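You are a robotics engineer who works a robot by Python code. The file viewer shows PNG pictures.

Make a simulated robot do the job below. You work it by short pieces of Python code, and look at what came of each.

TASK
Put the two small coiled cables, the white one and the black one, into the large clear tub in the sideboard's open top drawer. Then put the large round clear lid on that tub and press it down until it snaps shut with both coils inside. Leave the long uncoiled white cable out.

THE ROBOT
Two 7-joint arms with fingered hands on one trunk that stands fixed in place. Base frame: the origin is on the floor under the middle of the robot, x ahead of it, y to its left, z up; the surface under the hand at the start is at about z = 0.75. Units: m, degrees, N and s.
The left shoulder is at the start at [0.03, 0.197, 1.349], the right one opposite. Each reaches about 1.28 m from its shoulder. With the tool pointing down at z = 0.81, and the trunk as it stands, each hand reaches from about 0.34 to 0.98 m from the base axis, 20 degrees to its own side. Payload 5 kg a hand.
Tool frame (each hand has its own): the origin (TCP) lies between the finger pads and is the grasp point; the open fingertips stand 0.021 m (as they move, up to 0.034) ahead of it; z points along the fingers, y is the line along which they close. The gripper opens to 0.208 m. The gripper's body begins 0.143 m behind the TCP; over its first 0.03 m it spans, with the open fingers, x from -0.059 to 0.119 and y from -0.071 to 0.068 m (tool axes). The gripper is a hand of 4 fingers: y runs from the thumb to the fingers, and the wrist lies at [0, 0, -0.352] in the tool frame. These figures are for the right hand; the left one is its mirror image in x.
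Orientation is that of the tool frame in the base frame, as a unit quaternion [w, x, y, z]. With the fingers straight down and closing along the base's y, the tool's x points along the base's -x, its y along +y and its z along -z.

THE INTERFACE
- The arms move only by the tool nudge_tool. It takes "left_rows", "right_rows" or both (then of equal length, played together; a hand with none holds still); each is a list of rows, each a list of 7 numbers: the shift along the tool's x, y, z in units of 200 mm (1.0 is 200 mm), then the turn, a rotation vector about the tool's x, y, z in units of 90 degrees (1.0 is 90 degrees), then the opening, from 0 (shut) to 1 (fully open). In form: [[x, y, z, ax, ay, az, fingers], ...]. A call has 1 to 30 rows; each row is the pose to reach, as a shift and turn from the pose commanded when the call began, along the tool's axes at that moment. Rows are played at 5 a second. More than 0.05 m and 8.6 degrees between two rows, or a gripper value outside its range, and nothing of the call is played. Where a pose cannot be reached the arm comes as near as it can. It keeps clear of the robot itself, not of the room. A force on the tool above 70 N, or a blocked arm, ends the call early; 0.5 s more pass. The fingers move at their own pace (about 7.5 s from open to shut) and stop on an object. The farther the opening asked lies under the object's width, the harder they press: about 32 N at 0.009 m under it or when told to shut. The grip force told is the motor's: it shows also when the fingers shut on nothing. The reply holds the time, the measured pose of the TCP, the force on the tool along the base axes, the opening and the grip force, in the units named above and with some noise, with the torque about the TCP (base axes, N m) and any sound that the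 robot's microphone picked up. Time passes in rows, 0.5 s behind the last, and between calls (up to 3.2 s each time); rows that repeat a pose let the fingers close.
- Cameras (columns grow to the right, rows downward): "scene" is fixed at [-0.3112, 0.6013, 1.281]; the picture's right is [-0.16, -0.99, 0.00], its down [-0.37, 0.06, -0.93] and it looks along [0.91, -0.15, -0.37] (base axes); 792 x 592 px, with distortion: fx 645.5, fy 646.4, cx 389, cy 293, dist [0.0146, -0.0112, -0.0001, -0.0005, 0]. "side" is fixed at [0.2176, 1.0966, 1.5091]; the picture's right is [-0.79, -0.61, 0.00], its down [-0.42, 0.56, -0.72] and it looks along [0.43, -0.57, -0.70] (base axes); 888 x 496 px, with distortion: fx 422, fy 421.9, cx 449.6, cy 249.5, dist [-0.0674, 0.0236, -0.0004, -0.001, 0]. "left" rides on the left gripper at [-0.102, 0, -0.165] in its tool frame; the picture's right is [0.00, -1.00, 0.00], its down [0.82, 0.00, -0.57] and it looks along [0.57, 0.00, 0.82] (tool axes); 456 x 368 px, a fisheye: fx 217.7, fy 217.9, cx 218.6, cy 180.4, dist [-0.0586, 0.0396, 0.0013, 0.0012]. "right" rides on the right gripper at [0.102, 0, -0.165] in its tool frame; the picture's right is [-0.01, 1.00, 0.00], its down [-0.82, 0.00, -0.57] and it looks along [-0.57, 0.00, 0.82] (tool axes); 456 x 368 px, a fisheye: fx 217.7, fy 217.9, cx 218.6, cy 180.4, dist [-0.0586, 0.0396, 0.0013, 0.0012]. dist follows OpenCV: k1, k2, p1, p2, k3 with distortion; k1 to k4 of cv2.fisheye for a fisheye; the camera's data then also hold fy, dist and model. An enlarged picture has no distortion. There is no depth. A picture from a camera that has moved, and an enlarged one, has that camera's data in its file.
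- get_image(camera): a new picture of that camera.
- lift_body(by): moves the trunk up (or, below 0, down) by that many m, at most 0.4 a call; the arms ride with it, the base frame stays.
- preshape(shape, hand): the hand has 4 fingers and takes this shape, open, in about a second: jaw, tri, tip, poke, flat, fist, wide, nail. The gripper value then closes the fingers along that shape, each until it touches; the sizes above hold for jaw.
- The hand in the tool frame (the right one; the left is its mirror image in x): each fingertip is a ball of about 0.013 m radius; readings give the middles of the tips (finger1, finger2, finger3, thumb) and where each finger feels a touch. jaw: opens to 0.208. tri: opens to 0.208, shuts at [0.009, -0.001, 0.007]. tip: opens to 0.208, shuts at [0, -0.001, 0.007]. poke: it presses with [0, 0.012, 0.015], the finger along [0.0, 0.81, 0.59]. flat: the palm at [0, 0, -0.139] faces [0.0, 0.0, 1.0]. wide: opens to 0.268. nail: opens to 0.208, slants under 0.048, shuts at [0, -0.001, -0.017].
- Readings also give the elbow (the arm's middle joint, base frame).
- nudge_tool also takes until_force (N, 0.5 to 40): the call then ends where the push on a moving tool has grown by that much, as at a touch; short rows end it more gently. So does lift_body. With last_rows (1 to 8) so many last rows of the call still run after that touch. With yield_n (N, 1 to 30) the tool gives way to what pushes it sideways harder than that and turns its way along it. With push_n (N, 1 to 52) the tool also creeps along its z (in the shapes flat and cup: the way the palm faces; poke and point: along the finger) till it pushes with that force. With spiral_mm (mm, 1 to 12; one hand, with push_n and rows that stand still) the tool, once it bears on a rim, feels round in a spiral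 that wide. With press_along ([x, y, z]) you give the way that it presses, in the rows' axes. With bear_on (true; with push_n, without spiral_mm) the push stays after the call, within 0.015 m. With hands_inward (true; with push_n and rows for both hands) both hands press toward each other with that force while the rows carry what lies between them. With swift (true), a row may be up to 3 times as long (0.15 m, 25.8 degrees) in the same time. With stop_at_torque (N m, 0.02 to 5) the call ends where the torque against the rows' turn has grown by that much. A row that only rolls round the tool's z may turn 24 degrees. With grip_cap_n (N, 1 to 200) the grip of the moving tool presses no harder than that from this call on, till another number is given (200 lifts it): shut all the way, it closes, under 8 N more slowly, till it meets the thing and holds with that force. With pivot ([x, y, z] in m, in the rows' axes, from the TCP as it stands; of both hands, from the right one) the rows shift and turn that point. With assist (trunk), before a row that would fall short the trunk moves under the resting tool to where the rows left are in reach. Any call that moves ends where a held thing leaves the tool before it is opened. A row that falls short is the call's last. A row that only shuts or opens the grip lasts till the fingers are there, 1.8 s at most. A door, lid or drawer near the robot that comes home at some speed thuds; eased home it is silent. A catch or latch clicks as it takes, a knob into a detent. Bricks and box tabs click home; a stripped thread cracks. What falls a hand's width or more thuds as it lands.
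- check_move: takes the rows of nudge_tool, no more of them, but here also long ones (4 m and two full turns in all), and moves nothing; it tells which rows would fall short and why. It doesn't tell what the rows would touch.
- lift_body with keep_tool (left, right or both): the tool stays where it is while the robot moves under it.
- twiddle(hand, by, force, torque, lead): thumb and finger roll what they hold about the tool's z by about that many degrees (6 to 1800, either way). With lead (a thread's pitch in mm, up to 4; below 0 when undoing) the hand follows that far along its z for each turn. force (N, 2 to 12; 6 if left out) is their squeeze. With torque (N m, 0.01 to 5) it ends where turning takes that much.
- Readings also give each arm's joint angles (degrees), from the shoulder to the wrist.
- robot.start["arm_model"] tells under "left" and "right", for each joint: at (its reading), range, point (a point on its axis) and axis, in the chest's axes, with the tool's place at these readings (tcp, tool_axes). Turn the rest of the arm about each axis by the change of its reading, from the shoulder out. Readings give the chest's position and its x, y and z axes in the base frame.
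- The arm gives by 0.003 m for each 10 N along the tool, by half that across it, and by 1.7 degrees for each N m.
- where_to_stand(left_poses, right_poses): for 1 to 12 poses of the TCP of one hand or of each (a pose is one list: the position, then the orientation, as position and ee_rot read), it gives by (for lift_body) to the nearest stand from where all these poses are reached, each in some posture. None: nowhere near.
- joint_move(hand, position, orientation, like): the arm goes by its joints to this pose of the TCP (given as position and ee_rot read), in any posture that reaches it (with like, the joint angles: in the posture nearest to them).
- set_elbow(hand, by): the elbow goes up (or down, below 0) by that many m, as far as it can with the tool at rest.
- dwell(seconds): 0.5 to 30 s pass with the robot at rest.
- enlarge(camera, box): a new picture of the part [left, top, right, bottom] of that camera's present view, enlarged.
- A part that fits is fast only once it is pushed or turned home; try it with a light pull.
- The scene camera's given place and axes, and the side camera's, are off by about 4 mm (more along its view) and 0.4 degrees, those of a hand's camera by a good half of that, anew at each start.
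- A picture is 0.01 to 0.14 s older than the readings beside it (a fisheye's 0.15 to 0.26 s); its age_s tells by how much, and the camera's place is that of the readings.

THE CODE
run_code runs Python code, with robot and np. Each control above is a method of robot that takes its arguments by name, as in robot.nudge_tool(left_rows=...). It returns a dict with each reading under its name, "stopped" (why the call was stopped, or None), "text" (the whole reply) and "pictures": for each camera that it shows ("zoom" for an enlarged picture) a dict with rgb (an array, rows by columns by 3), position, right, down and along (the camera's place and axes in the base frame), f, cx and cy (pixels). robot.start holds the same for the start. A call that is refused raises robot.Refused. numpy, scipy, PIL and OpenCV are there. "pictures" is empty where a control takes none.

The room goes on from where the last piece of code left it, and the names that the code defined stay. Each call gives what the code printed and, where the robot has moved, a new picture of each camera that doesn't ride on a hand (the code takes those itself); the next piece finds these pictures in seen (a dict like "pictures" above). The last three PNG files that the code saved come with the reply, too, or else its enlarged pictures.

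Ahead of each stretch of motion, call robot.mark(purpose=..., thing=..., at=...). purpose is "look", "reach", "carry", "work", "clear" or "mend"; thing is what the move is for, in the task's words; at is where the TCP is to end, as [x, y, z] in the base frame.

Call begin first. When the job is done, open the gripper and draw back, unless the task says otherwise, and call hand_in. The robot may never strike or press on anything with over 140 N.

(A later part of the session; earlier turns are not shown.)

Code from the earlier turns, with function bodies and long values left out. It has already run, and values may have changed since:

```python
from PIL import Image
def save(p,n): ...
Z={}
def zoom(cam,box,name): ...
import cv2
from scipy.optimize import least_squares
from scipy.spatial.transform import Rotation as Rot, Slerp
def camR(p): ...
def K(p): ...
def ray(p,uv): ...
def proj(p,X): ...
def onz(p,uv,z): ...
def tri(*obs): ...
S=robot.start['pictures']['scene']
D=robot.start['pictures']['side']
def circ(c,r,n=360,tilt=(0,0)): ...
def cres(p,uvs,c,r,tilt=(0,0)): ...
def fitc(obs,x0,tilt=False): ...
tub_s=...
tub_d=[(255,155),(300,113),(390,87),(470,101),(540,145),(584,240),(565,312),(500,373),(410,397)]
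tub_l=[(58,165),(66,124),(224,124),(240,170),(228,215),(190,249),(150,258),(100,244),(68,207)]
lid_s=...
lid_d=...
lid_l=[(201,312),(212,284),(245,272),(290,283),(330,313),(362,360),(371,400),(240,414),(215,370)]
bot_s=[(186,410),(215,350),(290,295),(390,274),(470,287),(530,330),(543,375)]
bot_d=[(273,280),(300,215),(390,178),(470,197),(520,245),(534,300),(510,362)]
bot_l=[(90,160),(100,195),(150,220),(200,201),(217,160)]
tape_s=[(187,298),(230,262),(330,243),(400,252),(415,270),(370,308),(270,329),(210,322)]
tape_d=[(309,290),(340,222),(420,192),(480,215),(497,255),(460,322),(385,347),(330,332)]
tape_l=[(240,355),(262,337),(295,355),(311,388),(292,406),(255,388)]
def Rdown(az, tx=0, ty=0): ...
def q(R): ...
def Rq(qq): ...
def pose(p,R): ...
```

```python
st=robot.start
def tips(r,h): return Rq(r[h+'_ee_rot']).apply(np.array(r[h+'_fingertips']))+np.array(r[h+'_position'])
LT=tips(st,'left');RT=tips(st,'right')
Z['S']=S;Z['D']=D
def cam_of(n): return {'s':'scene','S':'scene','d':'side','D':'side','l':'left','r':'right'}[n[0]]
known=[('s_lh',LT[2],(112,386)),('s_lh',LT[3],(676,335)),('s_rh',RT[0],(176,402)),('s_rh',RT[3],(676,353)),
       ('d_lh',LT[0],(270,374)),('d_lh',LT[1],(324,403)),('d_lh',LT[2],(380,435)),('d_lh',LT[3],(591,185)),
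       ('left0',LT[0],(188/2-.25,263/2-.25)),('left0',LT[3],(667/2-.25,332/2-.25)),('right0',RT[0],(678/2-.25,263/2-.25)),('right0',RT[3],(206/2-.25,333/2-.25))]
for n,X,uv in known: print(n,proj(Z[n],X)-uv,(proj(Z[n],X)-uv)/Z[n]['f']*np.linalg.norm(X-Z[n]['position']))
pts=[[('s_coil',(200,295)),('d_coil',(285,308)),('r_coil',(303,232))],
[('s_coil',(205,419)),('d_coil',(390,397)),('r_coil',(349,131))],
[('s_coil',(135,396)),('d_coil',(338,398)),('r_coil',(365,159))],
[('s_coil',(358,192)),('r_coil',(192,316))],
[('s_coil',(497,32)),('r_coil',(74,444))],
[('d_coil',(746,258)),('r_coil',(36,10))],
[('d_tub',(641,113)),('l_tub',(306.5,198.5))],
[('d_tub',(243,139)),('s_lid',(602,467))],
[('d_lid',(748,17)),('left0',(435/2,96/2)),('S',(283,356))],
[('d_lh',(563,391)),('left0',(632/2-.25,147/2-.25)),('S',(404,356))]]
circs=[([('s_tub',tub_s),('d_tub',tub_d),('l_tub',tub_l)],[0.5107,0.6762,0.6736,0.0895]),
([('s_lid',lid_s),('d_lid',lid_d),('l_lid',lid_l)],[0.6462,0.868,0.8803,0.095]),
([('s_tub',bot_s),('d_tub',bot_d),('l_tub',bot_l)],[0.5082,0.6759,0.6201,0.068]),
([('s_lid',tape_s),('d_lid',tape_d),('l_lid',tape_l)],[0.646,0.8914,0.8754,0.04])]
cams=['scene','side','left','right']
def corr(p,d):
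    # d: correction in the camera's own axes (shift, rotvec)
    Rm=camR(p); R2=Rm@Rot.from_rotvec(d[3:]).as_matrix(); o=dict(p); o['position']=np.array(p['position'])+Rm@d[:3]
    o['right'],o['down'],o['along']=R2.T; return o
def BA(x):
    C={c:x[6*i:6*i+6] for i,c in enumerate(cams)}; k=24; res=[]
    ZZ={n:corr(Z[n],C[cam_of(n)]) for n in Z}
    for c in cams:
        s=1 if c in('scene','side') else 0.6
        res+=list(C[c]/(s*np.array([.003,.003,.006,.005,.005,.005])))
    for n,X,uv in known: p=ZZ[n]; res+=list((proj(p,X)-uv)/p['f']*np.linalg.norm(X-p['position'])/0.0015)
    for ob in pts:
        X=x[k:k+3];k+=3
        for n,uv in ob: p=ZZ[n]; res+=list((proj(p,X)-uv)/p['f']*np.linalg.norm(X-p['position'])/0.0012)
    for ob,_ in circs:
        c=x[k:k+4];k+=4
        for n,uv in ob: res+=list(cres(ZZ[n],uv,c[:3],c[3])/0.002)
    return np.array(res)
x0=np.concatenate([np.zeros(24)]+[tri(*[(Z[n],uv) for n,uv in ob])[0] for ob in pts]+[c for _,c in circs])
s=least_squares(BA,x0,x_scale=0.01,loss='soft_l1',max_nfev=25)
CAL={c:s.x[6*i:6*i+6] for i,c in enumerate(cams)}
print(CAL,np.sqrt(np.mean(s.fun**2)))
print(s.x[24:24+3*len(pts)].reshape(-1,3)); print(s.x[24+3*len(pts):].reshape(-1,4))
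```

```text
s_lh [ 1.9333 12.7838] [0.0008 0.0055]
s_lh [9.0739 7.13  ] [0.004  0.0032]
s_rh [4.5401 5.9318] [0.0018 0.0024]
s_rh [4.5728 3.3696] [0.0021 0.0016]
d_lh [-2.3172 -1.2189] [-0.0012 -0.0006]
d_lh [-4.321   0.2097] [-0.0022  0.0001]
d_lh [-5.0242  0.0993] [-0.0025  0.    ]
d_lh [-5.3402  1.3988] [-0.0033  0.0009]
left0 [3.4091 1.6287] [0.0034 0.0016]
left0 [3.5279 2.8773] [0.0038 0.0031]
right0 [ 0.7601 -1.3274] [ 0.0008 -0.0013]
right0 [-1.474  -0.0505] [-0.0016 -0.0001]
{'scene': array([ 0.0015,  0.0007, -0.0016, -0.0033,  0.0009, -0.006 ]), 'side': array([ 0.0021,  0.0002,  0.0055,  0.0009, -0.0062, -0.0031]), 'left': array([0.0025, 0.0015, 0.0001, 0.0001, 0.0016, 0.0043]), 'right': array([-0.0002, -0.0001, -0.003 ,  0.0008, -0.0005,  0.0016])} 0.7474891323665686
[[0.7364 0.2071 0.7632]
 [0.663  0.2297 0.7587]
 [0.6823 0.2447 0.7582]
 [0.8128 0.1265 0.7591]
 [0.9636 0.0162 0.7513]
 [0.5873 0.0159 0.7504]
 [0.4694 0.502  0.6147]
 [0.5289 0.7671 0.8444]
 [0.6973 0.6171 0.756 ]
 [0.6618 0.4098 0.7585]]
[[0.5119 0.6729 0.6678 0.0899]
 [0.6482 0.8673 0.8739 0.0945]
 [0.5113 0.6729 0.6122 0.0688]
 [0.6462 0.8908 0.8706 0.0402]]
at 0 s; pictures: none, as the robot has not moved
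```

```python
def C(n): return corr(Z[n],CAL[cam_of(n)])
# lines along x: solve y,z
def line_x(obs):
    A=[];b=[]
    for n,uv in obs:
        p=C(n);d=ray(p,uv);nn=np.cross(d,[1,0,0]);nn/=np.linalg.norm(nn);A.append(nn[1:]);b.append(nn@p['position'])
    x=np.linalg.lstsq(np.array(A),np.array(b),rcond=None)[0]; return x,np.array(A)@x-b
def line_y(obs):
    A=[];b=[]
    for n,uv in obs:
        p=C(n);d=ray(p,uv);nn=np.cross(d,[0,1,0]);nn/=np.linalg.norm(nn);A.append(nn[[0,2]]);b.append(nn@p['position'])
    x=np.linalg.lstsq(np.array(A),np.array(b),rcond=None)[0]; return x,np.array(A)@x-b
print('left wall inner top',line_x([('s_corner',(391,228)),('s_corner',(317,585)),('d_tub',(229,292)),('d_tub',(512,496)),('l_tub',(38,122)),('l_tub',(76,338))]))
print('left wall floor',line_x([('s_corner',(439,391)),('l_tub',(89,299))]), onz(C('s_corner'),(439,391),0.608), onz(C('l_tub'),(89,299),0.608), onz(C('l_tub'),(355,300),0.608))
print('right wall inner top',line_x([('l_tub',(417,123)),('l_tub',(373,338)),('d_tub',(840,0)),('S',(416,494))]))
print('front top inner',line_y([('l_tub',(200,357)),('s_tub',(400,441)),('d_tub',(700,414))]))
print('top edge',line_y([('l_tub',(200,121.5)),('s_corner',(600,155)),('d_tub',(300,70))]))
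print('cash low corner',tri((C('s_corner'),(297,284)),(C('d_tub'),(257,256))))
print('rim top',line_x([('r_coil',(40,230)),('d_coil',(560,80)),('s_coil',(700,60))]))
for nm,uv,z in [('white',(282,198),0.759),('black',(118,330),0.759),('bl L',(76,330),0.757),('bl R',(161,330),0.757),('bl T',(118,292),0.757),('bl B',(119,369),0.76),('blA tip',(222,316),0.755),('wh L',(233,200),0.759),('wh R',(332,195),0.759),('wh A tip',(382,111),.755),('wh C tip',(395,139),.755)]:
    print(nm,onz(C('r_coil'),uv,z))
AM=st['arm_model']
def fk(h,qd,chest=None,all=False):
    m=AM[h]; R=Rot.identity(); t=np.zeros(3); P=[]
    for i in range(7):
        p=np.array(m['point'][i]);a=np.array(m['axis'][i]);a=a/np.linalg.norm(a)
        P.append(R.apply(p)+t)
        Ri=Rot.from_rotvec(a*np.radians(qd[i]-m['at'][i])); ti=p-Ri.apply(p)
        t=R.apply(ti)+t; R=R*Ri
    cp=np.array(st['chest position']) if chest is None else np.array(chest); cR=Rot.from_matrix(np.array(st['chest axes']).T)
    pos=cR.apply(R.apply(m['tcp'])+t)+cp; Rt=cR*R*Rot.from_matrix(np.array(m['tool_axes']).T)
    if all: return pos,Rt,cR.apply(np.array(P))+cp
    return pos,Rt
print(fk('left',st['left_joint angles'],all=True))
rng=np.array(AM['left']['range'])
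def ik(h,p,R,dz=0,q0=None):
    ch=np.array(st['chest position'])+[0,0,dz]; q0=np.array(st[h+'_joint angles'] if q0 is None else q0,float)
    def f(x):
        a,b=fk(h,x,ch); return np.r_[a-p,0.35*(b*R.inv()).as_rotvec()*10,1e-6*(x-q0)]
    s=least_squares(f,q0,bounds=(rng[:,0],rng[:,1])); return s.x.round(1),np.linalg.norm(s.fun[:3]).round(4)
for dz in [0,-0.05,-0.1,-0.15,-0.2]:
    print(dz,ik('left',[0.648,0.867,0.878],Rdown(90),dz),ik('left',[0.5,0.66,0.63],Rdown(90),dz),ik('left',[0.826,0.07,0.77],Rdown(10),dz))
```

```text
left wall inner top (array([0.7642, 0.697 ]), array([-0.0002, -0.0002,  0.0002, -0.0002,  0.001 , -0.0006]))
left wall floor (array([0.7659, 0.6024]), array([-0., -0.])) [0.6965 0.7645 0.608 ] [0.3332 0.7645 0.608 ] [0.3315 0.4238 0.608 ]
right wall inner top (array([0.4406, 0.7182]), array([-0.0052, -0.0077,  0.0033,  0.0098]))
front top inner (array([0.3346, 0.7323]), array([-0.0004, -0.0004,  0.0006]))
top edge (array([0.5823, 0.7495]), array([-0.0026, -0.0029,  0.0044]))
cash low corner (array([0.5254, 0.7673, 0.7566]), [0.0, 0.0])
rim top (array([0.014 , 0.8048]), array([-0.0005, -0.0028,  0.0031]))
white [0.7106 0.1885 0.759 ]
black [0.8261 0.0638 0.759 ]
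bl L [0.8271 0.0277 0.757 ]
bl R [0.8276 0.1005 0.757 ]
bl T [0.7904 0.0645 0.757 ]
bl B [0.8665 0.0638 0.76  ]
blA tip [0.8151 0.1521 0.755 ]
wh L [0.7119 0.1521 0.759 ]
wh R [0.7086 0.2253 0.759 ]
wh A tip [0.6502 0.2507 0.755 ]
wh C tip [0.6692 0.2642 0.755 ]
(array([0.5904, 0.6164, 1.0395]), Rotation.from_matrix(array([[-1.    , -0.0013,  0.004 ],
                            [-0.0013,  1.    ,  0.0011],
                            [-0.004 ,  0.0011, -1.    ]])), array([[0.0311, 0.1353, 1.1809],
       [0.0311, 0.1963, 1.3481],
       [0.1013, 0.2642, 1.4534],
       [0.2927, 0.4385, 1.6701],
       [0.4026, 0.5096, 1.6016],
       [0.589 , 0.6161, 1.3916],
       [0.5893, 0.6161, 1.3216]]))
0 (array([ 45.3,  71.7, -11.1,  23. ,  -3.1,  70.7,  43.3]), np.float64(0.0)) (array([ 42.7,  66. , -11.5,  81.4, -10.2,  18.7,  53.2]), np.float64(0.0)) (array([ -4.6,  78.5,  -3.3,  61.2, -24.4,  44.4,  32.1]), np.float64(0.0))
-0.05 (array([ 44. ,  66.4, -11.4,  27.9,  -3.2,  71.2,  43.4]), np.float64(0.0)) (array([ 41.2,  60.5, -12.1,  86.2, -10. ,  19.6,  53.2]), np.float64(0.0)) (array([ -5.6,  73.8,  -2.7,  64.6, -24.5,  46.1,  32.6]), np.float64(0.0))
-0.1 (array([ 42.9,  62.5, -11.8,  29.8,  -3.2,  73.4,  43.5]), np.float64(0.0)) (array([ 39.7,  55.1, -12.7,  90.2,  -9.7,  21.1,  53. ]), np.float64(0.0)) (array([ -6.6,  69.4,  -2.2,  67.1, -24.3,  48.3,  32.8]), np.float64(0.0))
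-0.15 (array([ 42. ,  59.6, -12.1,  29.5,  -3.2,  76.7,  43.5]), np.float64(0.0)) (array([ 38. ,  50. , -13.4,  93.5,  -9.4,  23.2,  52.8]), np.float64(0.0)) (array([ -7.5,  65.3,  -1.7,  68.7, -24. ,  51. ,  32.8]), np.float64(0.0))
-0.2 (array([ 41.4,  57.7, -12.3,  26.9,  -3.3,  81.2,  43.4]), np.float64(0.0)) (array([ 36.2,  44.9, -14.3,  96. ,  -9.1,  25.8,  52.5]), np.float64(0.0)) (array([ -8.5,  61.6,  -1.2,  69.5, -23.5,  54.2,  32.7]), np.float64(0.0))
at 0 s; pictures: none, as the robot has not moved
```

```python
CMD={h:[np.array(st[h+'_position']),Rdown(90),1.0] for h in ['left','right']}
def torows(h,poses):
    p0,R0,_=CMD[h]; rows=[]
    for p,R,g in poses:
        rows.append([float(v) for v in np.r_[R0.inv().apply(np.array(p)-p0)/0.2,np.degrees((R0.inv()*R).as_rotvec())/90,g]])
    return rows
for z in [1.0,0.96,1.04]:
  for az in [90,45,110]:
    r=robot.check_move(left_rows=torows('left',[([0.648,0.867,z],Rdown(az),1)])); print(z,az,r['text'])
print({k:v for k,v in r.items()})
for p,az in [([0.826,0.07,0.768],10),([0.71,0.19,0.768],40),([0.5,0.66,0.625],90)]:
    r=robot.check_move(left_rows=torows('left',[(p,Rdown(az),1)]),right_rows=torows('right',[([0.55,-0.3,1.06],Rdown(90),1)])); print(p,az,r['text'])
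```

```text
1.0 90 every row is in reach
left fingertips at the last pose, as now bent (base frame): [[0.685, 0.984, 0.994], [0.648, 0.984, 0.994], [0.611, 0.984, 0.994], [0.647, 0.747, 0.996]]
1.0 45 every row is in reach
left fingertips at the last pose, as now bent (base frame): [[0.756, 0.924, 0.995], [0.73, 0.95, 0.994], [0.704, 0.976, 0.994], [0.563, 0.782, 0.996]]
1.0 110 every row is in reach
left fingertips at the last pose, as now bent (base frame): [[0.642, 0.99, 0.994], [0.608, 0.977, 0.994], [0.573, 0.964, 0.994], [0.689, 0.754, 0.997]]
0.96 90 every row is in reach
left fingertips at the last pose, as now bent (base frame): [[0.685, 0.984, 0.954], [0.648, 0.984, 0.954], [0.611, 0.984, 0.954], [0.647, 0.747, 0.956]]
0.96 45 every row is in reach
left fingertips at the last pose, as now bent (base frame): [[0.756, 0.924, 0.955], [0.73, 0.95, 0.954], [0.704, 0.976, 0.954], [0.563, 0.782, 0.956]]
0.96 110 every row is in reach
left fingertips at the last pose, as now bent (base frame): [[0.642, 0.99, 0.954], [0.608, 0.977, 0.954], [0.573, 0.964, 0.954], [0.689, 0.754, 0.957]]
1.04 90 every row is in reach
left fingertips at the last pose, as now bent (base frame): [[0.685, 0.984, 1.034], [0.648, 0.984, 1.034], [0.611, 0.984, 1.034], [0.647, 0.747, 1.036]]
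1.04 45 every row is in reach
left fingertips at the last pose, as now bent (base frame): [[0.756, 0.924, 1.035], [0.73, 0.95, 1.034], [0.704, 0.976, 1.034], [0.563, 0.782, 1.036]]
1.04 110 every row is in reach
left fingertips at the last pose, as now bent (base frame): [[0.642, 0.99, 1.034], [0.607, 0.977, 1.034], [0.573, 0.964, 1.034], [0.689, 0.754, 1.037]]
{'stopped': None, 'text': 'every row is in reach\nleft fingertips at the last pose, as now bent (base frame): [[0.642, 0.99, 1.034], [0.607, 0.977, 1.034], [0.573, 0.964, 1.034], [0.689, 0.754, 1.037]]', 'every row is in reach': '', 'left fingertips at the last pose, as now bent (base frame)': [[0.642, 0.99, 1.034], [0.607, 0.977, 1.034], [0.573, 0.964, 1.034], [0.689, 0.754, 1.037]], 'pictures': {}}
[0.826, 0.07, 0.768] 10 every row is in reach
left fingertips at the last pose, as now bent (base frame): [[0.947, 0.054, 0.763], [0.941, 0.09, 0.763], [0.934, 0.127, 0.763], [0.707, 0.049, 0.765]]
right fingertips at the last pose, as now bent (base frame): [[0.512, -0.184, 1.053], [0.549, -0.184, 1.053], [0.586, -0.184, 1.053], [0.549, -0.419, 1.056]]
[0.71, 0.19, 0.768] 40 every row is in reach
left fingertips at the last pose, as now bent (base frame): [[0.823, 0.237, 0.763], [0.799, 0.265, 0.763], [0.775, 0.294, 0.763], [0.618, 0.113, 0.765]]
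right fingertips at the last pose, as now bent (base frame): [[0.512, -0.184, 1.053], [0.549, -0.184, 1.053], [0.586, -0.184, 1.053], [0.549, -0.419, 1.056]]
[0.5, 0.66, 0.625] 90 every row is in reach
left fingertips at the last pose, as now bent (base frame): [[0.537, 0.777, 0.619], [0.5, 0.777, 0.619], [0.463, 0.777, 0.619], [0.5, 0.54, 0.621]]
right fingertips at the last pose, as now bent (base frame): [[0.512, -0.184, 1.053], [0.549, -0.184, 1.053], [0.586, -0.184, 1.053], [0.549, -0.419, 1.056]]
at 0 s; pictures: scene, side
```

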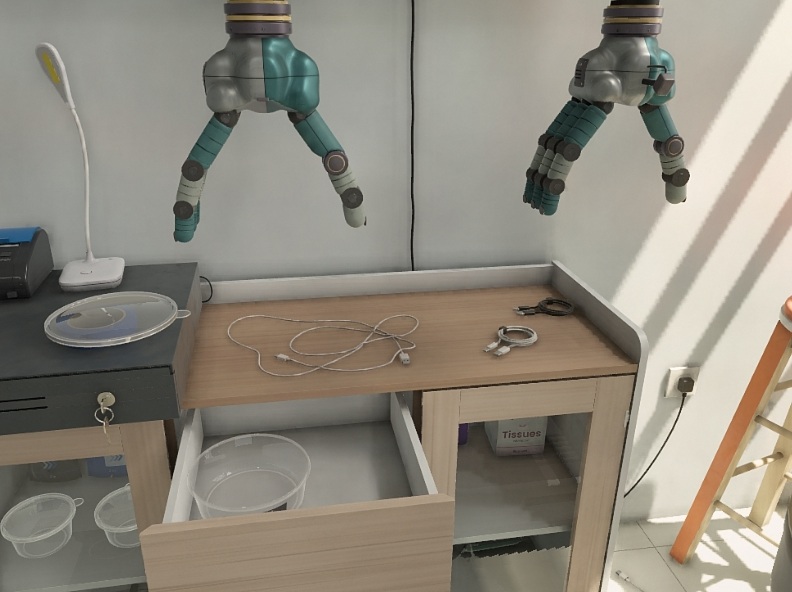

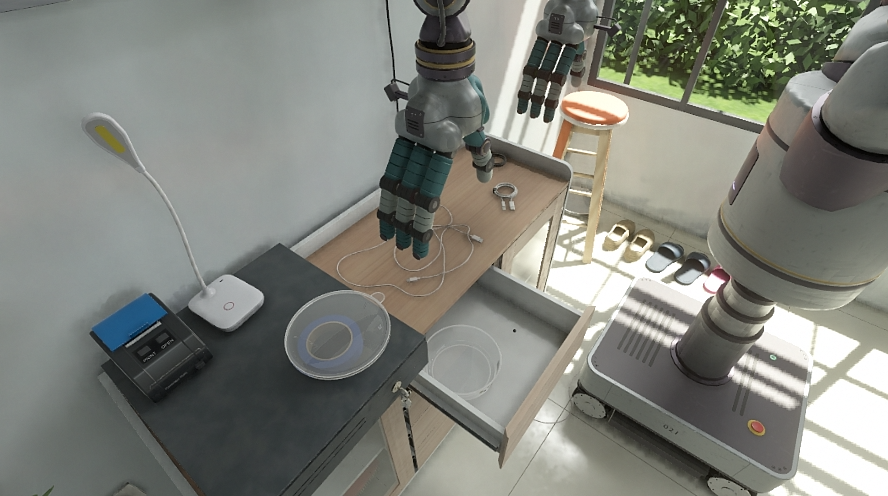

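```python
from scipy.ndimage import gaussian_filter1d
LAST=dict(st); LOG=[]
def sync(r,hands=('left','right')):
    for h in hands:
        CMD[h][0]=np.array(r[h+'_position']); CMD[h][1]=Rq(r[h+'_ee_rot'])
def show(r,h='left'):
    global LAST; LAST=r; LOG.append(r)
    R=Rq(r[h+'_ee_rot']); y=R.apply([0,1,0]); z=R.apply([0,0,1])
    print('t',r['time'],'stopped',r['stopped']); print(' pos',r[h+'_position'],'az %.1f'%np.degrees(np.arctan2(y[1],y[0])),'z',z,'F',r[h+'_ft_force'],'T',r[h+'_ft_torque'],'w',r[h+'_gripper_width'],'gf',r[h+'_finger_force'])
    print(' tips',r[h+'_fingertips'],'q',r[h+'_joint angles'])
    for k,v in r.items():
        if k not in st: print('  *',k,':',v)
def path(h,wps,n,blend=0.02,g=None,gspan=(0,1),rspan=(0,1),R=None,ease=0.3):
    p0,R0,g0=CMD[h]; P=np.array([p0]+[np.array(w,float) for w in wps]); L=np.r_[0,np.cumsum(np.linalg.norm(np.diff(P,axis=0),axis=1)+1e-9)]
    s=np.linspace(0,L[-1],1001); Q=np.stack([np.interp(s,L,P[:,i]) for i in range(3)],1)
    if len(wps)>1 and blend>0:
        E=np.r_[2*Q[0]-Q[:0:-1],Q,2*Q[-1]-Q[-2::-1]]; Q=gaussian_filter1d(E,blend/L[-1]*1000,axis=0)[1000:2001]
    t=np.linspace(0,1,1001); v=np.minimum(1,np.minimum(t,1-t)/ease+0.05); u=np.cumsum(v); u=(u-u[0])/(u[-1]-u[0])
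    R1=R0 if R is None else R; g1=g0 if g is None else g; rv=(R0.inv()*R1).as_rotvec(); out=[]
    for i in range(1,n+1):
        ti=i/n; ui=np.interp(ti,t,u); p=np.array([np.interp(ui,t,Q[:,k]) for k in range(3)])
        a=np.interp(np.clip((ti-rspan[0])/(rspan[1]-rspan[0]),0,1),t,u); b=np.clip((ti-gspan[0])/(gspan[1]-gspan[0]),0,1)
        out.append((p,R0*Rot.from_rotvec(rv*a),g0+(g1-g0)*b))
    out[-1]=(P[-1],R1,g1)
    return out
def go(L=None,Rr=None,resync=True,**kw):
    a={}
    if L: a['left_rows']=torows('left',L)
    if Rr: a['right_rows']=torows('right',Rr)
    r=robot.nudge_tool(**a,**kw)
    for h,P in (('left',L),('right',Rr)):
        if P: CMD[h]=[np.array(P[-1][0],float),P[-1][1],P[-1][2]]
    if resync or r['stopped']: sync(r)
    show(r); return r
def hand(c='left',name=None):
    p=robot.get_image(camera=c)['pictures'][c]; name=name or c+'_now'; Z[name]=p
    Image.fromarray(cv2.resize(p['rgb'],None,fx=2,fy=2,interpolation=cv2.INTER_CUBIC)).save(name+'.png'); return p
def zoom(cam,box,name):
    p=robot.enlarge(camera=cam,box=[int(b) for b in box])['pictures']['zoom']; Z[name]=p; save(p,name+'.png'); return p
print('stool',tri((S,(792,300)),(D,(590,118))))
TUB0=np.array([0.512,0.673]); AZ=68; yv=np.array([np.cos(np.radians(AZ)),np.sin(np.radians(AZ))])
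tcp=TUB0-yv*(0.045+0.043); print(tcp)
robot.mark(purpose='reach',thing='large clear tub',at=[float(tcp[0]),float(tcp[1]),0.672])
r=robot.lift_body(by=-0.1); show(r); sync(r)
L=path('left',[[tcp[0],tcp[1],0.84],[tcp[0],tcp[1],0.735]],24,blend=0.03,g=0.29,gspan=(0,0.3),R=Rdown(AZ),rspan=(0,0.9))
Rr=path('right',[[0.56,-0.25,0.98]],24,R=Rdown(70))
r=go(L,Rr)
hand('left','l1')
```

```text
stool (array([ 0.6644, -0.3196,  0.8113]), [0.0061, 0.0061])
[0.479  0.5914]
t 1.8 stopped None
 pos [0.5925, 0.6185, 0.9357] az 89.9 z [-0.    -0.002 -1.   ] F [0.2, 0.1, 0.6] T [0.01, -0.04, 0.0] w 0.2076 gf 0.1
 tips [[-0.0366, 0.1167, 0.0073], [-0.0007, 0.1165, 0.0086], [0.0367, 0.1171, 0.0085], [0.0007, -0.121, 0.0058]] q [21.4, 31.7, -17.9, 92.3, -9.5, 45.6, 60.2]
t 7.7 stopped None
 pos [0.4802, 0.5907, 0.7361] az 68.2 z [-0.0027 -0.0035 -1.    ] F [0.7, -0.3, 0.1] T [0.01, 0.01, 0.01] w 0.0607 gf 0.0
 tips [[-0.0377, 0.0429, 0.0078], [-0.0003, 0.0429, 0.0074], [0.0365, 0.0423, 0.0084], [0.0001, -0.0464, 0.0059]] q [32.1, 41.2, -14.7, 107.3, -15.4, 19.4, 40.0]
  * left joints allow a turn about the tool's z of : [250.0, -200.0]
  * right joints allow a turn about the tool's z of : [300.0, -130.0]
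at 8 s; pictures: scene, side, l1.png
```

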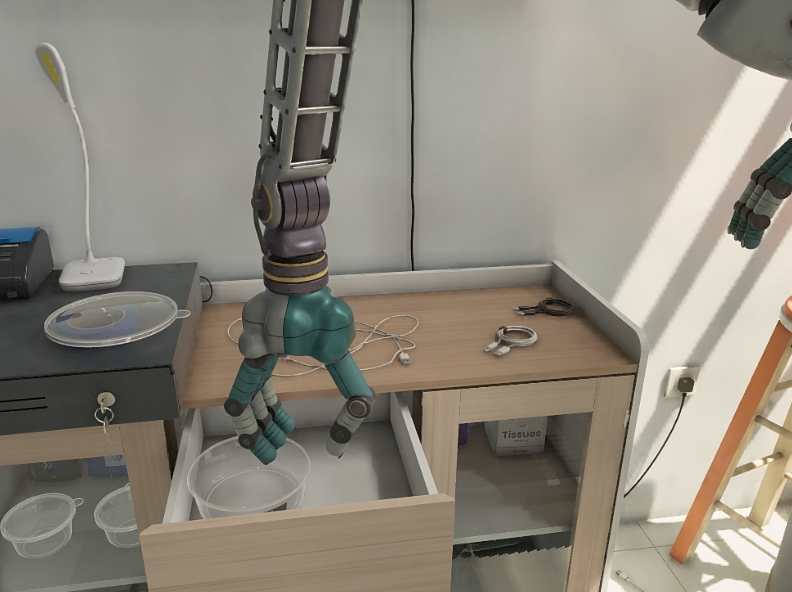

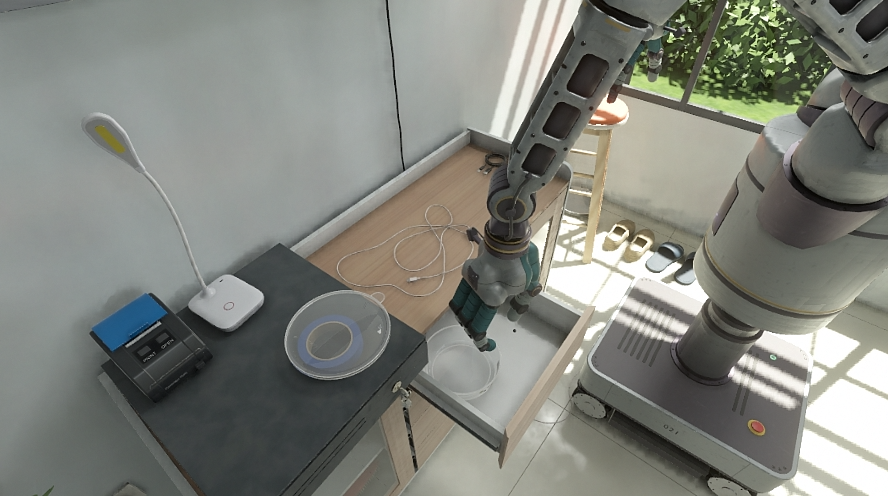

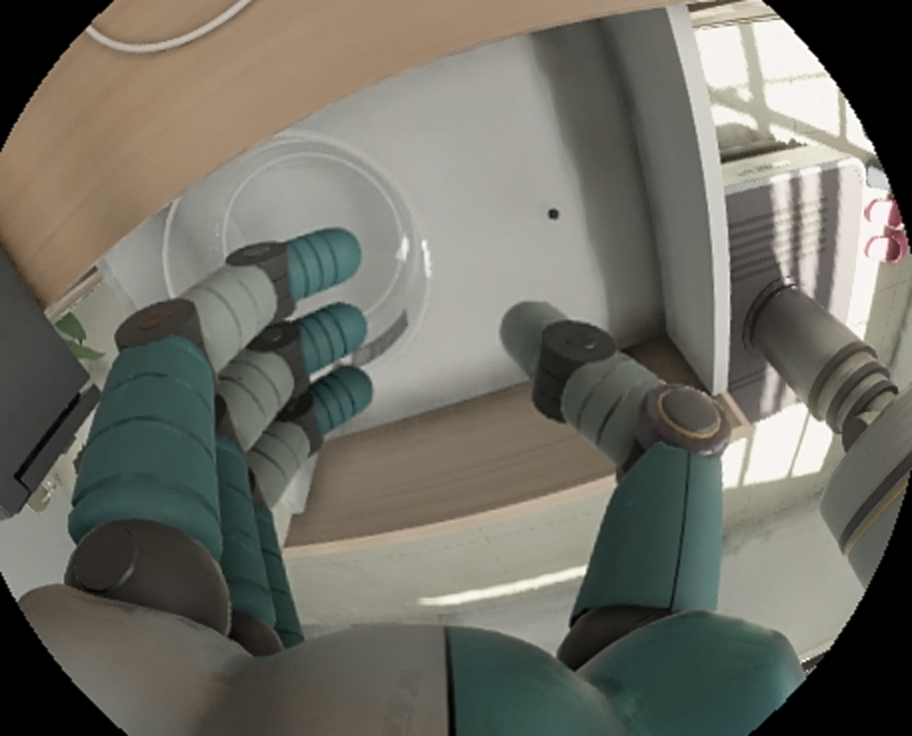

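```python
def overlay(n,curves,scale=1,out=None):
    p=C(n); im=np.ascontiguousarray(cv2.resize(np.asarray(p['rgb']).astype('uint8'),None,fx=scale,fy=scale,interpolation=cv2.INTER_CUBIC))
    cols=[(255,0,0),(0,255,0),(0,80,255),(255,255,0)]
    for i,X in enumerate(curves):
        for u in np.atleast_2d(proj(p,X)):
            if np.all(np.abs(u)<5000): cv2.circle(im,(int(round((u[0]+.5)*scale-.5)),int(round((u[1]+.5)*scale-.5))),1,cols[i%4],-1)
    Image.fromarray(im).save((out or n)+'.png')
zoom('scene',[200,280,420,480],'s_h1')
zoom('left',[75,55,235,215],'l_tub1')
overlay('l_tub1',[circ([0.512,0.673,0.668],0.09,40),circ([0.5113,0.673,0.612],0.0688,40),[[0.587,y,0.75] for y in np.arange(.55,.76,.01)],tips(LAST,'left')],2)
overlay('s_h1',[tips(LAST,'left')])
```

```text
at 8 s; pictures: l_tub1.png, s_h1.png
```

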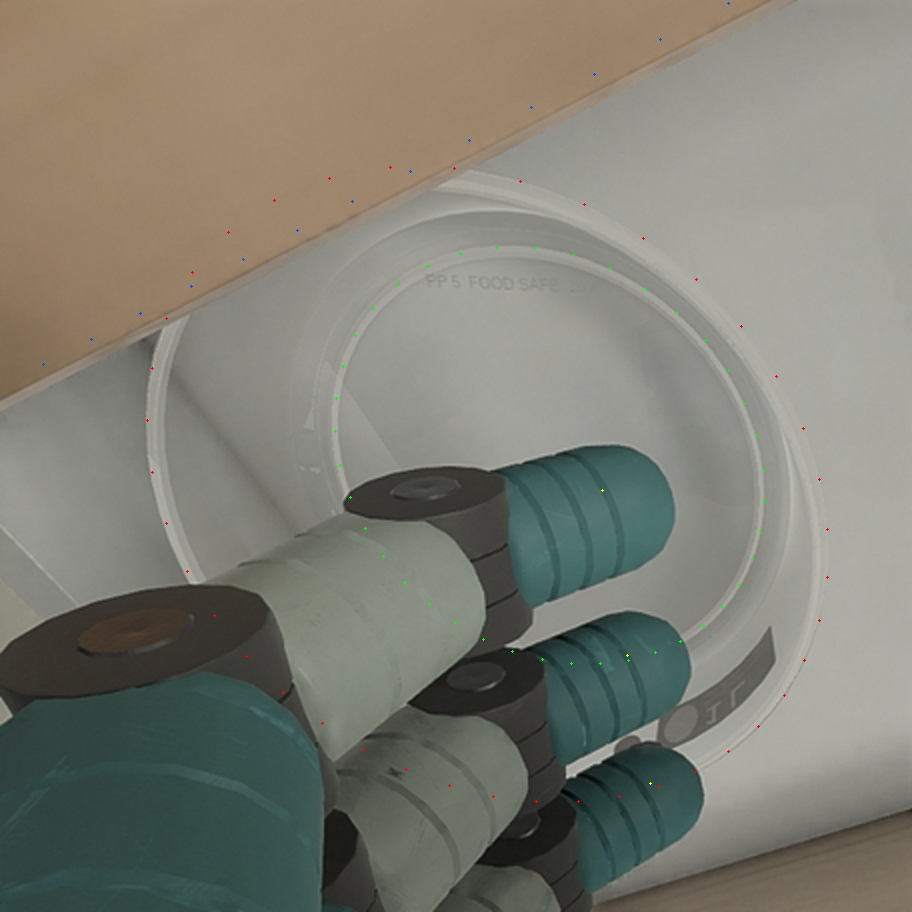

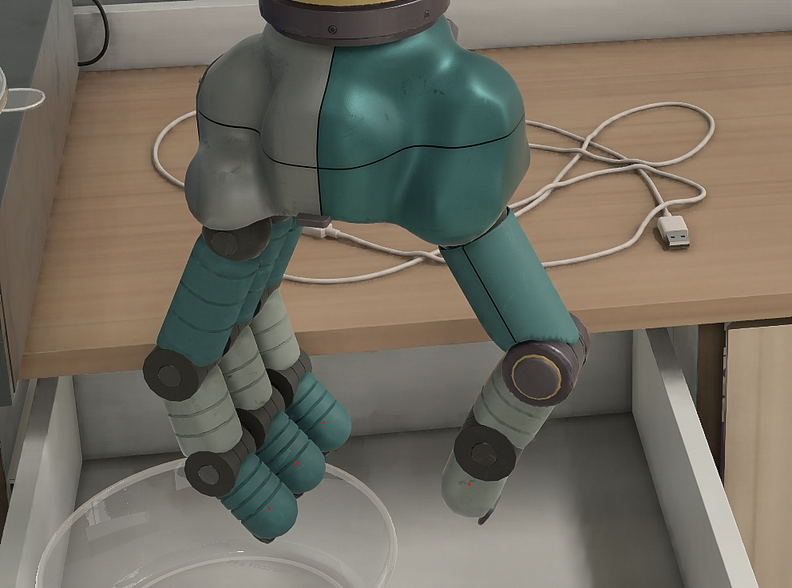

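```python
R_l1=LAST
end=tcp-yv*0.058
robot.mark(purpose='work',thing='large clear tub',at=[float(end[0]),float(end[1]),0.663])
L=path('left',[[tcp[0],tcp[1],0.663],[end[0],end[1],0.663]],18,blend=0.007,R=Rdown(AZ))
r=go(L)
R_l2=r
c=TUB0-yv*0.043
zoom('left',[75,55,235,215],'l_tub2'); zoom('side',[410,305,530,415],'d_tub2')
cv=[circ([c[0],c[1],0.668],0.09,60),circ([c[0],c[1],0.612],0.0688,40),[[0.585,y,0.75] for y in np.arange(.55,.76,.01)],tips(LAST,'left')]
overlay('l_tub2',cv,2);overlay('d_tub2',cv,1)
```

```text
t 11.6 stopped None
 pos [0.4552, 0.5399, 0.6616] az 68.2 z [ 0.0027  0.0035 -1.    ] F [-0.4, 1.1, 1.3] T [0.03, -0.04, -0.02] w 0.0607 gf 0.1
 tips [[-0.0377, 0.0429, 0.0078], [-0.0003, 0.0429, 0.0074], [0.0365, 0.0423, 0.0084], [0.0001, -0.0464, 0.0059]] q [29.0, 48.6, -17.9, 111.7, -14.0, 7.8, 42.3]
  * left joints allow a turn about the tool's z of : [270.0, -210.0]
at 12 s; pictures: scene, side, l_tub2.png, d_tub2.png
```

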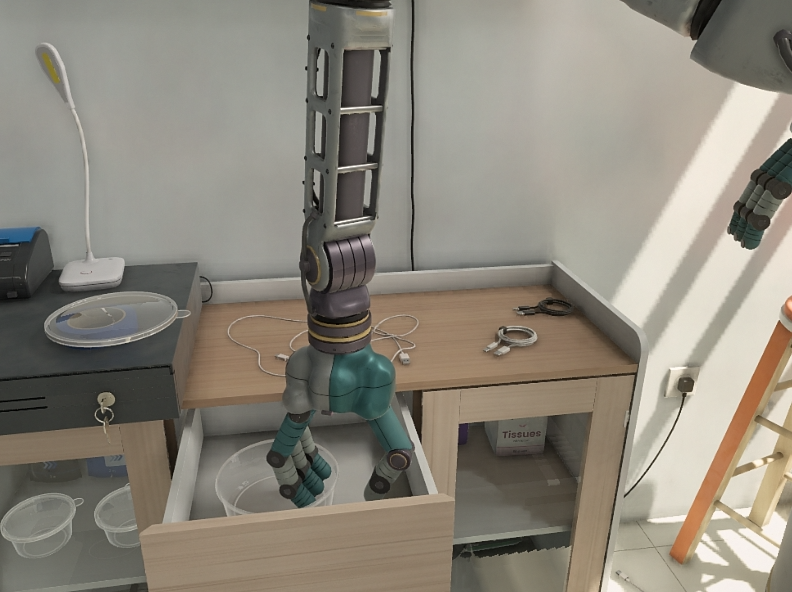

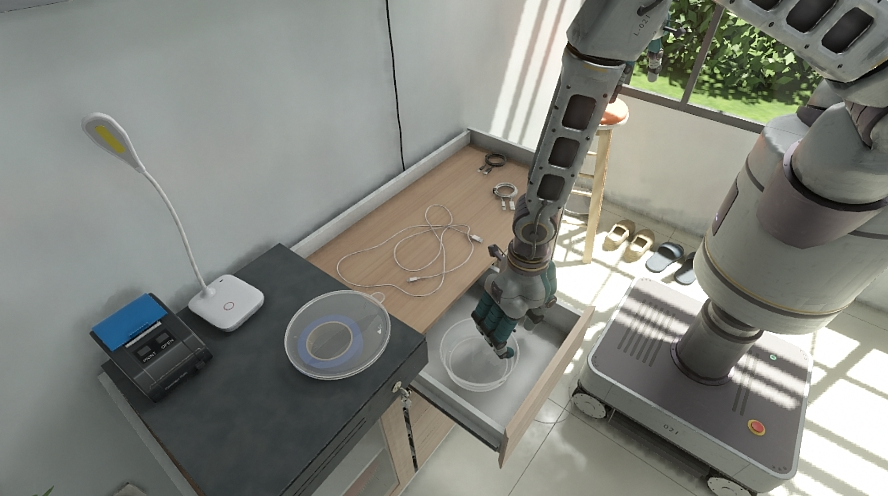

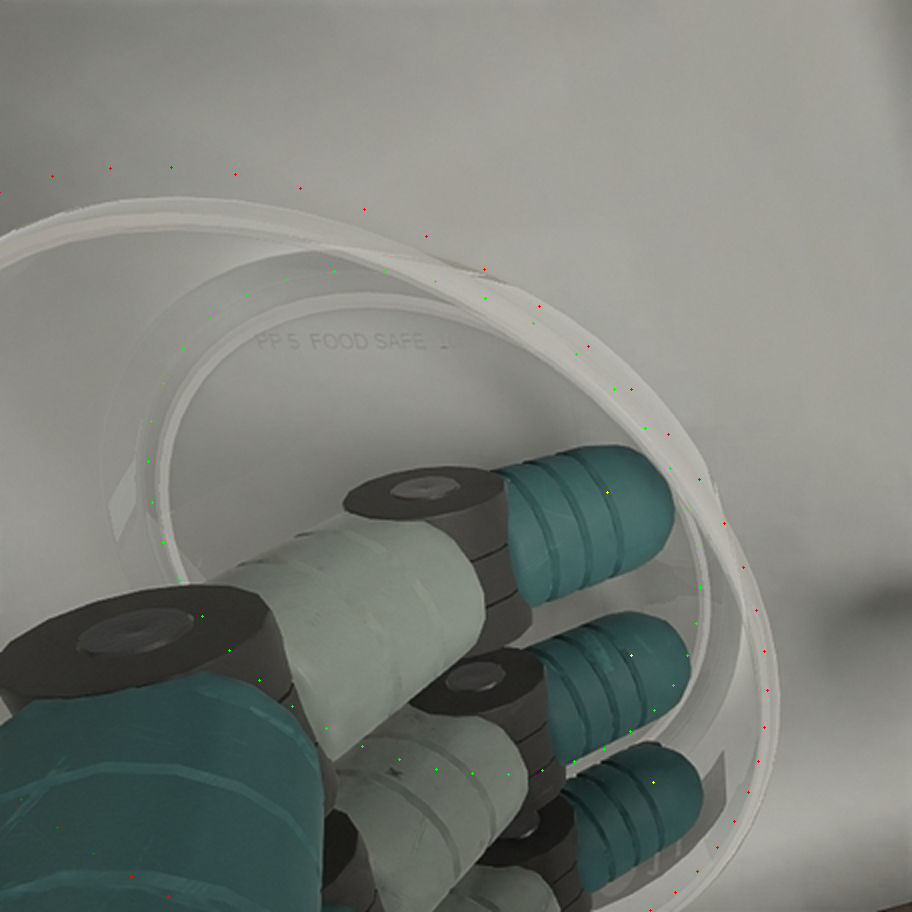

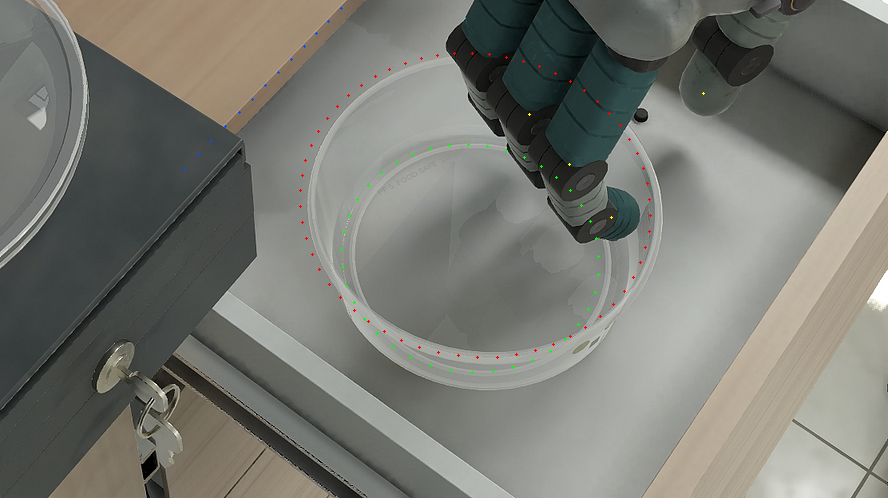

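```python
def settle(n=6,h='left',set_cmd=True):
    rs=[robot.get_image(camera=h) for _ in range(n)]
    P=np.array([r[h+'_position'] for r in rs]); R=Rot.concatenate([Rq(r[h+'_ee_rot']) for r in rs]).mean()
    y=R.apply([0,1,0])
    print('settled',P.mean(0),P.std(0),'az %.2f'%np.degrees(np.arctan2(y[1],y[0])),R.apply([0,0,1]),[r['time'] for r in rs][::n-1],'F',np.mean([r[h+'_ft_force'] for r in rs],0))
    if set_cmd: CMD[h][0]=P.mean(0); CMD[h][1]=R
    return rs[-1]
rr=settle(); print(rr['text'])
print(fitc([(C('d_tub2'),[(308,200),(322,140),(370,86),(440,57),(640,137),(662,215),(640,290),(580,342),(490,361),(400,342),(330,280)]),
 (C('l_tub2'),np.array([(0,237),(90,205),(180,197),(300,213),(420,250),(520,287),(620,365),(700,462),(760,590),(780,700),(765,810),(700,900)])/2-.25)],[0.49,0.63,0.668,0.09]))
zoom('side',[465,140,535,220],'d_coil2')
WH=np.array([0.7106,0.1885]);BL=np.array([0.827,0.064])
cv=[circ([*WH,0.757],0.0365,36),circ([*BL,0.757],0.0365,36),[[x,0.016,0.75] for x in np.arange(.6,.96,.01)],[[x,0.016,0.805] for x in np.arange(.6,.96,.01)]]
overlay('d_coil2',cv);overlay('s_coil',cv,out='s_coil_o')
def onplane(p,uv,X0,n):
    d=ray(p,uv);o=p['position'];return o+d*((X0-o)@n)/(d@n)
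R1=Rq(R_l1['left_ee_rot']);p1=np.array(R_l1['left_position'])
for nm,uv,xx in [('f3 j1',(225,243),.053),('f3 j2',(168,375),.054),('f3 j3',(207,474),.053),('th j2',(536,377),.02),('th j3',(482,454),.017)]:
    print(nm,R1.inv().apply(onplane(C('s_h1'),uv,p1+R1.apply([xx,0,0]),R1.apply([1,0,0]))-p1))
print('f1 j3 axis',[R1.inv().apply(onplane(C('l_tub1'),np.array(uv)/2,p1+R1.apply([xx,0,0]),R1.apply([1,0,0]))-p1) for uv,xx in [((425,488),-.053),((135,630),-.054)]])
```

```text
Traceback (most recent call last):
  File "code14", line 9, in <module>
    rr=settle(); print(rr['text'])
  File "code14", line 4, in settle
    P=np.array([r[h+'_position'] for r in rs]); R=Rot.concatenate([Rq(r[h+'_ee_rot']) for r in rs]).mean()
                ~^^^^^^^^^^^^^^^
KeyError: 'left_position'
at 12 s; pictures: none, as the robot has not moved
```

```python
rr=robot.get_image(camera='left'); print({k:v for k,v in rr.items() if k!='pictures'})
def cam_in_tool(p,r):
    R=Rq(r['left_ee_rot']); return R.inv().apply(p['position']-np.array(r['left_position'])), (R.inv().as_matrix()@camR(p)).T
for p,r in [(Z['left0'],st),(Z['l_tub1'],R_l1),(Z['l_tub2'],R_l2),(rr['pictures']['left'],R_l2)]: print(p['position'],*[a.ravel() for a in cam_in_tool(p,r)])
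print(fitc([(C('d_tub2'),[(308,200),(322,140),(370,86),(440,57),(640,137),(662,215),(640,290),(580,342),(490,361),(400,342),(330,280)]),
 (C('l_tub2'),np.array([(0,237),(90,205),(180,197),(300,213),(420,250),(520,287),(620,365),(700,462),(760,590),(780,700),(765,810),(700,900)])/2-.25)],[0.49,0.63,0.668,0.09]))
zoom('side',[465,140,535,220],'d_coil2')
WH=np.array([0.7106,0.1885]);BL=np.array([0.827,0.064])
cv=[circ([*WH,0.757],0.0365,36),circ([*BL,0.757],0.0365,36),[[x,0.016,0.75] for x in np.arange(.6,.96,.01)],[[x,0.016,0.805] for x in np.arange(.6,.96,.01)]]
overlay('d_coil2',cv);overlay('s_coil',cv,out='s_coil_o')
def onplane(p,uv,X0,n):
    d=ray(p,uv);o=p['position'];return o+d*((X0-o)@n)/(d@n)
R1=Rq(R_l1['left_ee_rot']);p1=np.array(R_l1['left_position'])
for nm,uv,xx in [('f3 j1',(225,243),.053),('f3 j2',(168,375),.054),('f3 j3',(207,474),.053),('th j2',(536,377),.02),('th j3',(482,454),.017)]:
    print(nm,R1.inv().apply(onplane(C('s_h1'),uv,p1+R1.apply([xx,0,0]),R1.apply([1,0,0]))-p1))
print('f1 j3 axis',[R1.inv().apply(onplane(C('l_tub1'),np.array(uv)/2,p1+R1.apply([xx,0,0]),R1.apply([1,0,0]))-p1) for uv,xx in [((425,488),-.053),((135,630),-.054)]])
r=robot.check_move(left_rows=[[0,0,0,0,0,0,0.29]]); print(r['text'], tips(R_l2,'left'))
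```

```text
{'stopped': None, 'text': 'taken', 'taken': ''}
[0.6949 0.6202 1.1981] [-0.1021  0.0019 -0.1641] [-0.0074 -1.      0.0001  0.8201 -0.0062 -0.5722  0.5722 -0.0042  0.8201]
[0.5738 0.5541 0.8994] [-0.1003  0.0001 -0.1634] [-0.0039 -1.      0.0001  0.8193 -0.0032 -0.5732  0.5732 -0.0021  0.8194]
[0.5487 0.5021 0.8274] [-0.1011  0.0003 -0.1657] [-0.0034 -1.      0.0008  0.8208 -0.0033 -0.5712  0.5712 -0.0013  0.8207]
[0.5487 0.5021 0.8274] [-0.1011  0.0003 -0.1657] [-0.0034 -1.      0.0008  0.8208 -0.0033 -0.5712  0.5712 -0.0013  0.8207]
(array([0.4906, 0.6316, 0.6678, 0.0908]), np.float64(0.0009983732648504663))
f3 j1 [ 0.053   0.045  -0.1434]
f3 j2 [ 0.054   0.0785 -0.0717]
f3 j3 [ 0.053   0.0643 -0.0192]
th j2 [ 0.02   -0.0869 -0.0725]
th j3 [ 0.017  -0.059  -0.0246]
f1 j3 axis [array([-0.053 ,  0.0579, -0.0347]), array([-0.054 ,  0.0711, -0.0806])]
every row is in reach
left fingertips at the last pose, as now bent (base frame): [[0.507, 0.565, 0.655], [0.472, 0.579, 0.655], [0.438, 0.593, 0.654], [0.439, 0.496, 0.656]] [[0.5062 0.5658 0.654 ]
 [0.4714 0.5796 0.6544]
 [0.437  0.5928 0.6533]
 [0.4379 0.4969 0.6555]]
at 12 s; pictures: scene, side, d_coil2.png, s_coil_o.png
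```

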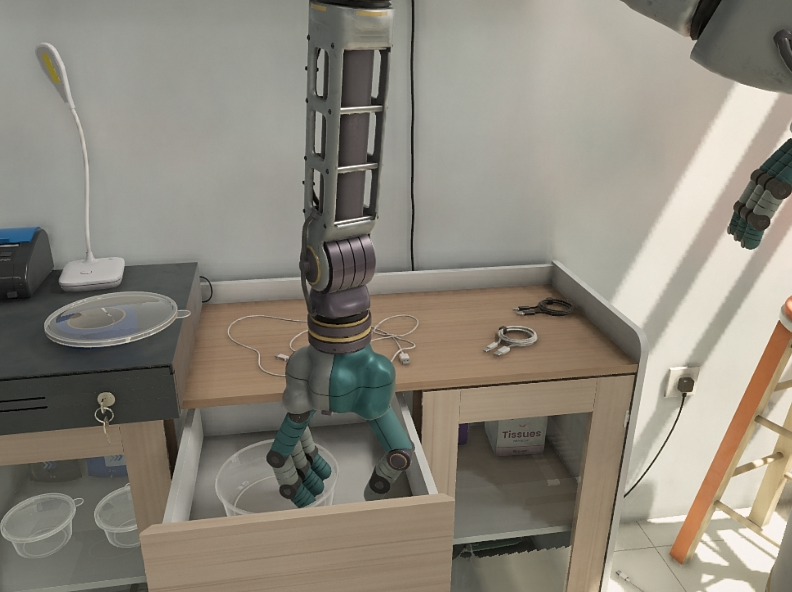

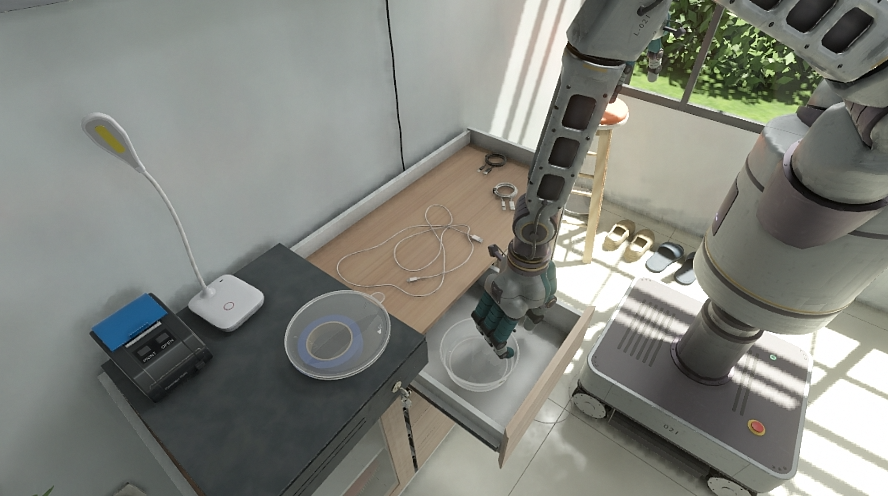

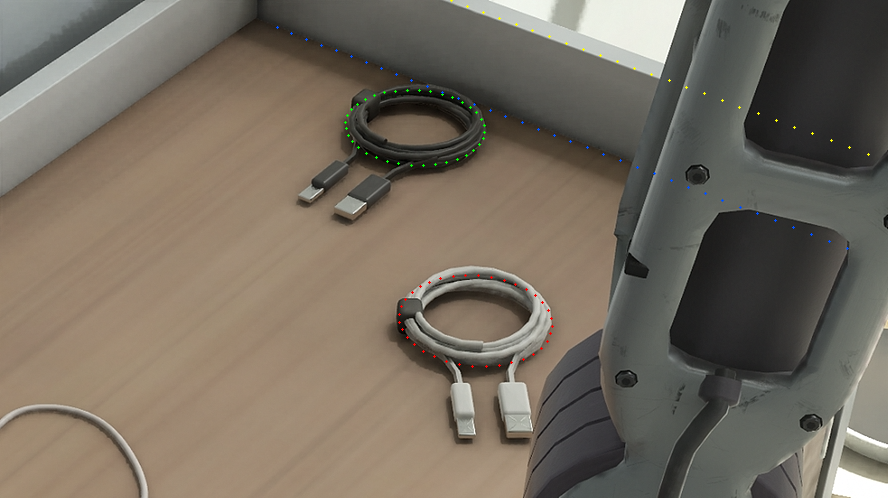

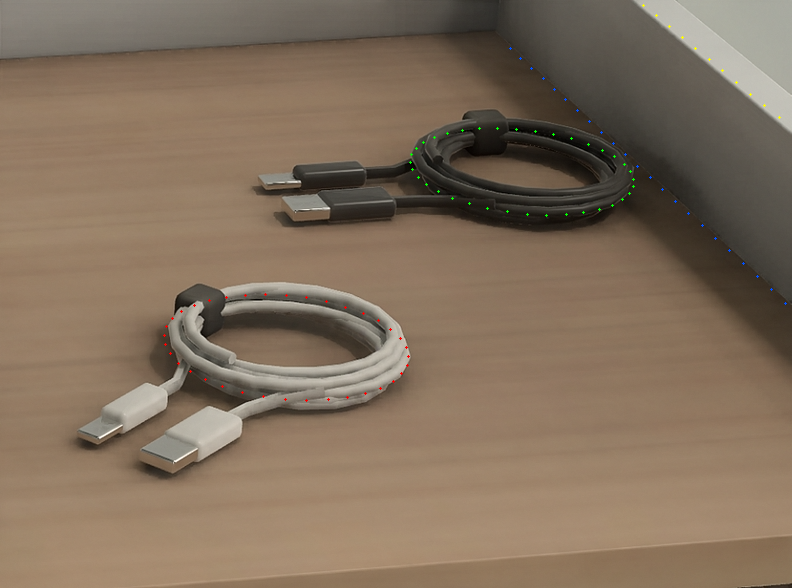

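```python
TUB=np.array([0.4906,0.6316])
CMD['left'][0]=np.array([0.4561,0.5388,0.6621])
def xy(az): a=np.radians(az); return np.array([-np.sin(a),np.cos(a)]),np.array([np.cos(a),np.sin(a)])
AW=36; ex,ey=xy(AW); gW=WH+0.0175*ex
robot.mark(purpose='reach',thing='white coiled cable',at=[float(gW[0]),float(gW[1]),0.773])
p0=CMD['left'][0]
L=path('left',[[p0[0]+0.004,p0[1]+0.008,0.70],[p0[0]+0.01,p0[1],0.84],[gW[0],gW[1],0.87],[gW[0],gW[1],0.805]],24,blend=0.03,g=0.43,gspan=(0.15,0.5),R=Rdown(AW),rspan=(0.22,0.9))
r=go(L,resync=False); R_l3=r
zoom('left',[130,70,310,250],'l_w1')
T=tips(r,'left'); T2=T.copy(); T2[:,2]=0.763
overlay('l_w1',[circ([*WH,0.757],0.0365,36),T]+[np.concatenate([circ(t,0.013,20) for t in T2])],2)
print(cam_in_tool(Z['l_w1'],r)[0],CMD['left'][0])
```

```text
t 17.5 stopped None
 pos [0.6993, 0.2013, 0.8052] az 35.6 z [ 0.0009  0.0018 -1.    ] F [0.0, 1.3, 0.2] T [-0.03, 0.02, -0.01] w 0.0891 gf 0.0
 tips [[-0.0374, 0.057, 0.0083], [0.0001, 0.0569, 0.008], [0.0377, 0.0567, 0.0084], [-0.0001, -0.06, 0.0052]] q [-5.6, 51.0, -11.6, 98.0, -21.1, 32.5, 51.8]
  * left joints allow a turn about the tool's z of : [250.0, -180.0]
[-0.1009 -0.0012 -0.1644] [0.7003 0.2027 0.805 ]
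at 18 s; pictures: scene, side, l_w1.png
```

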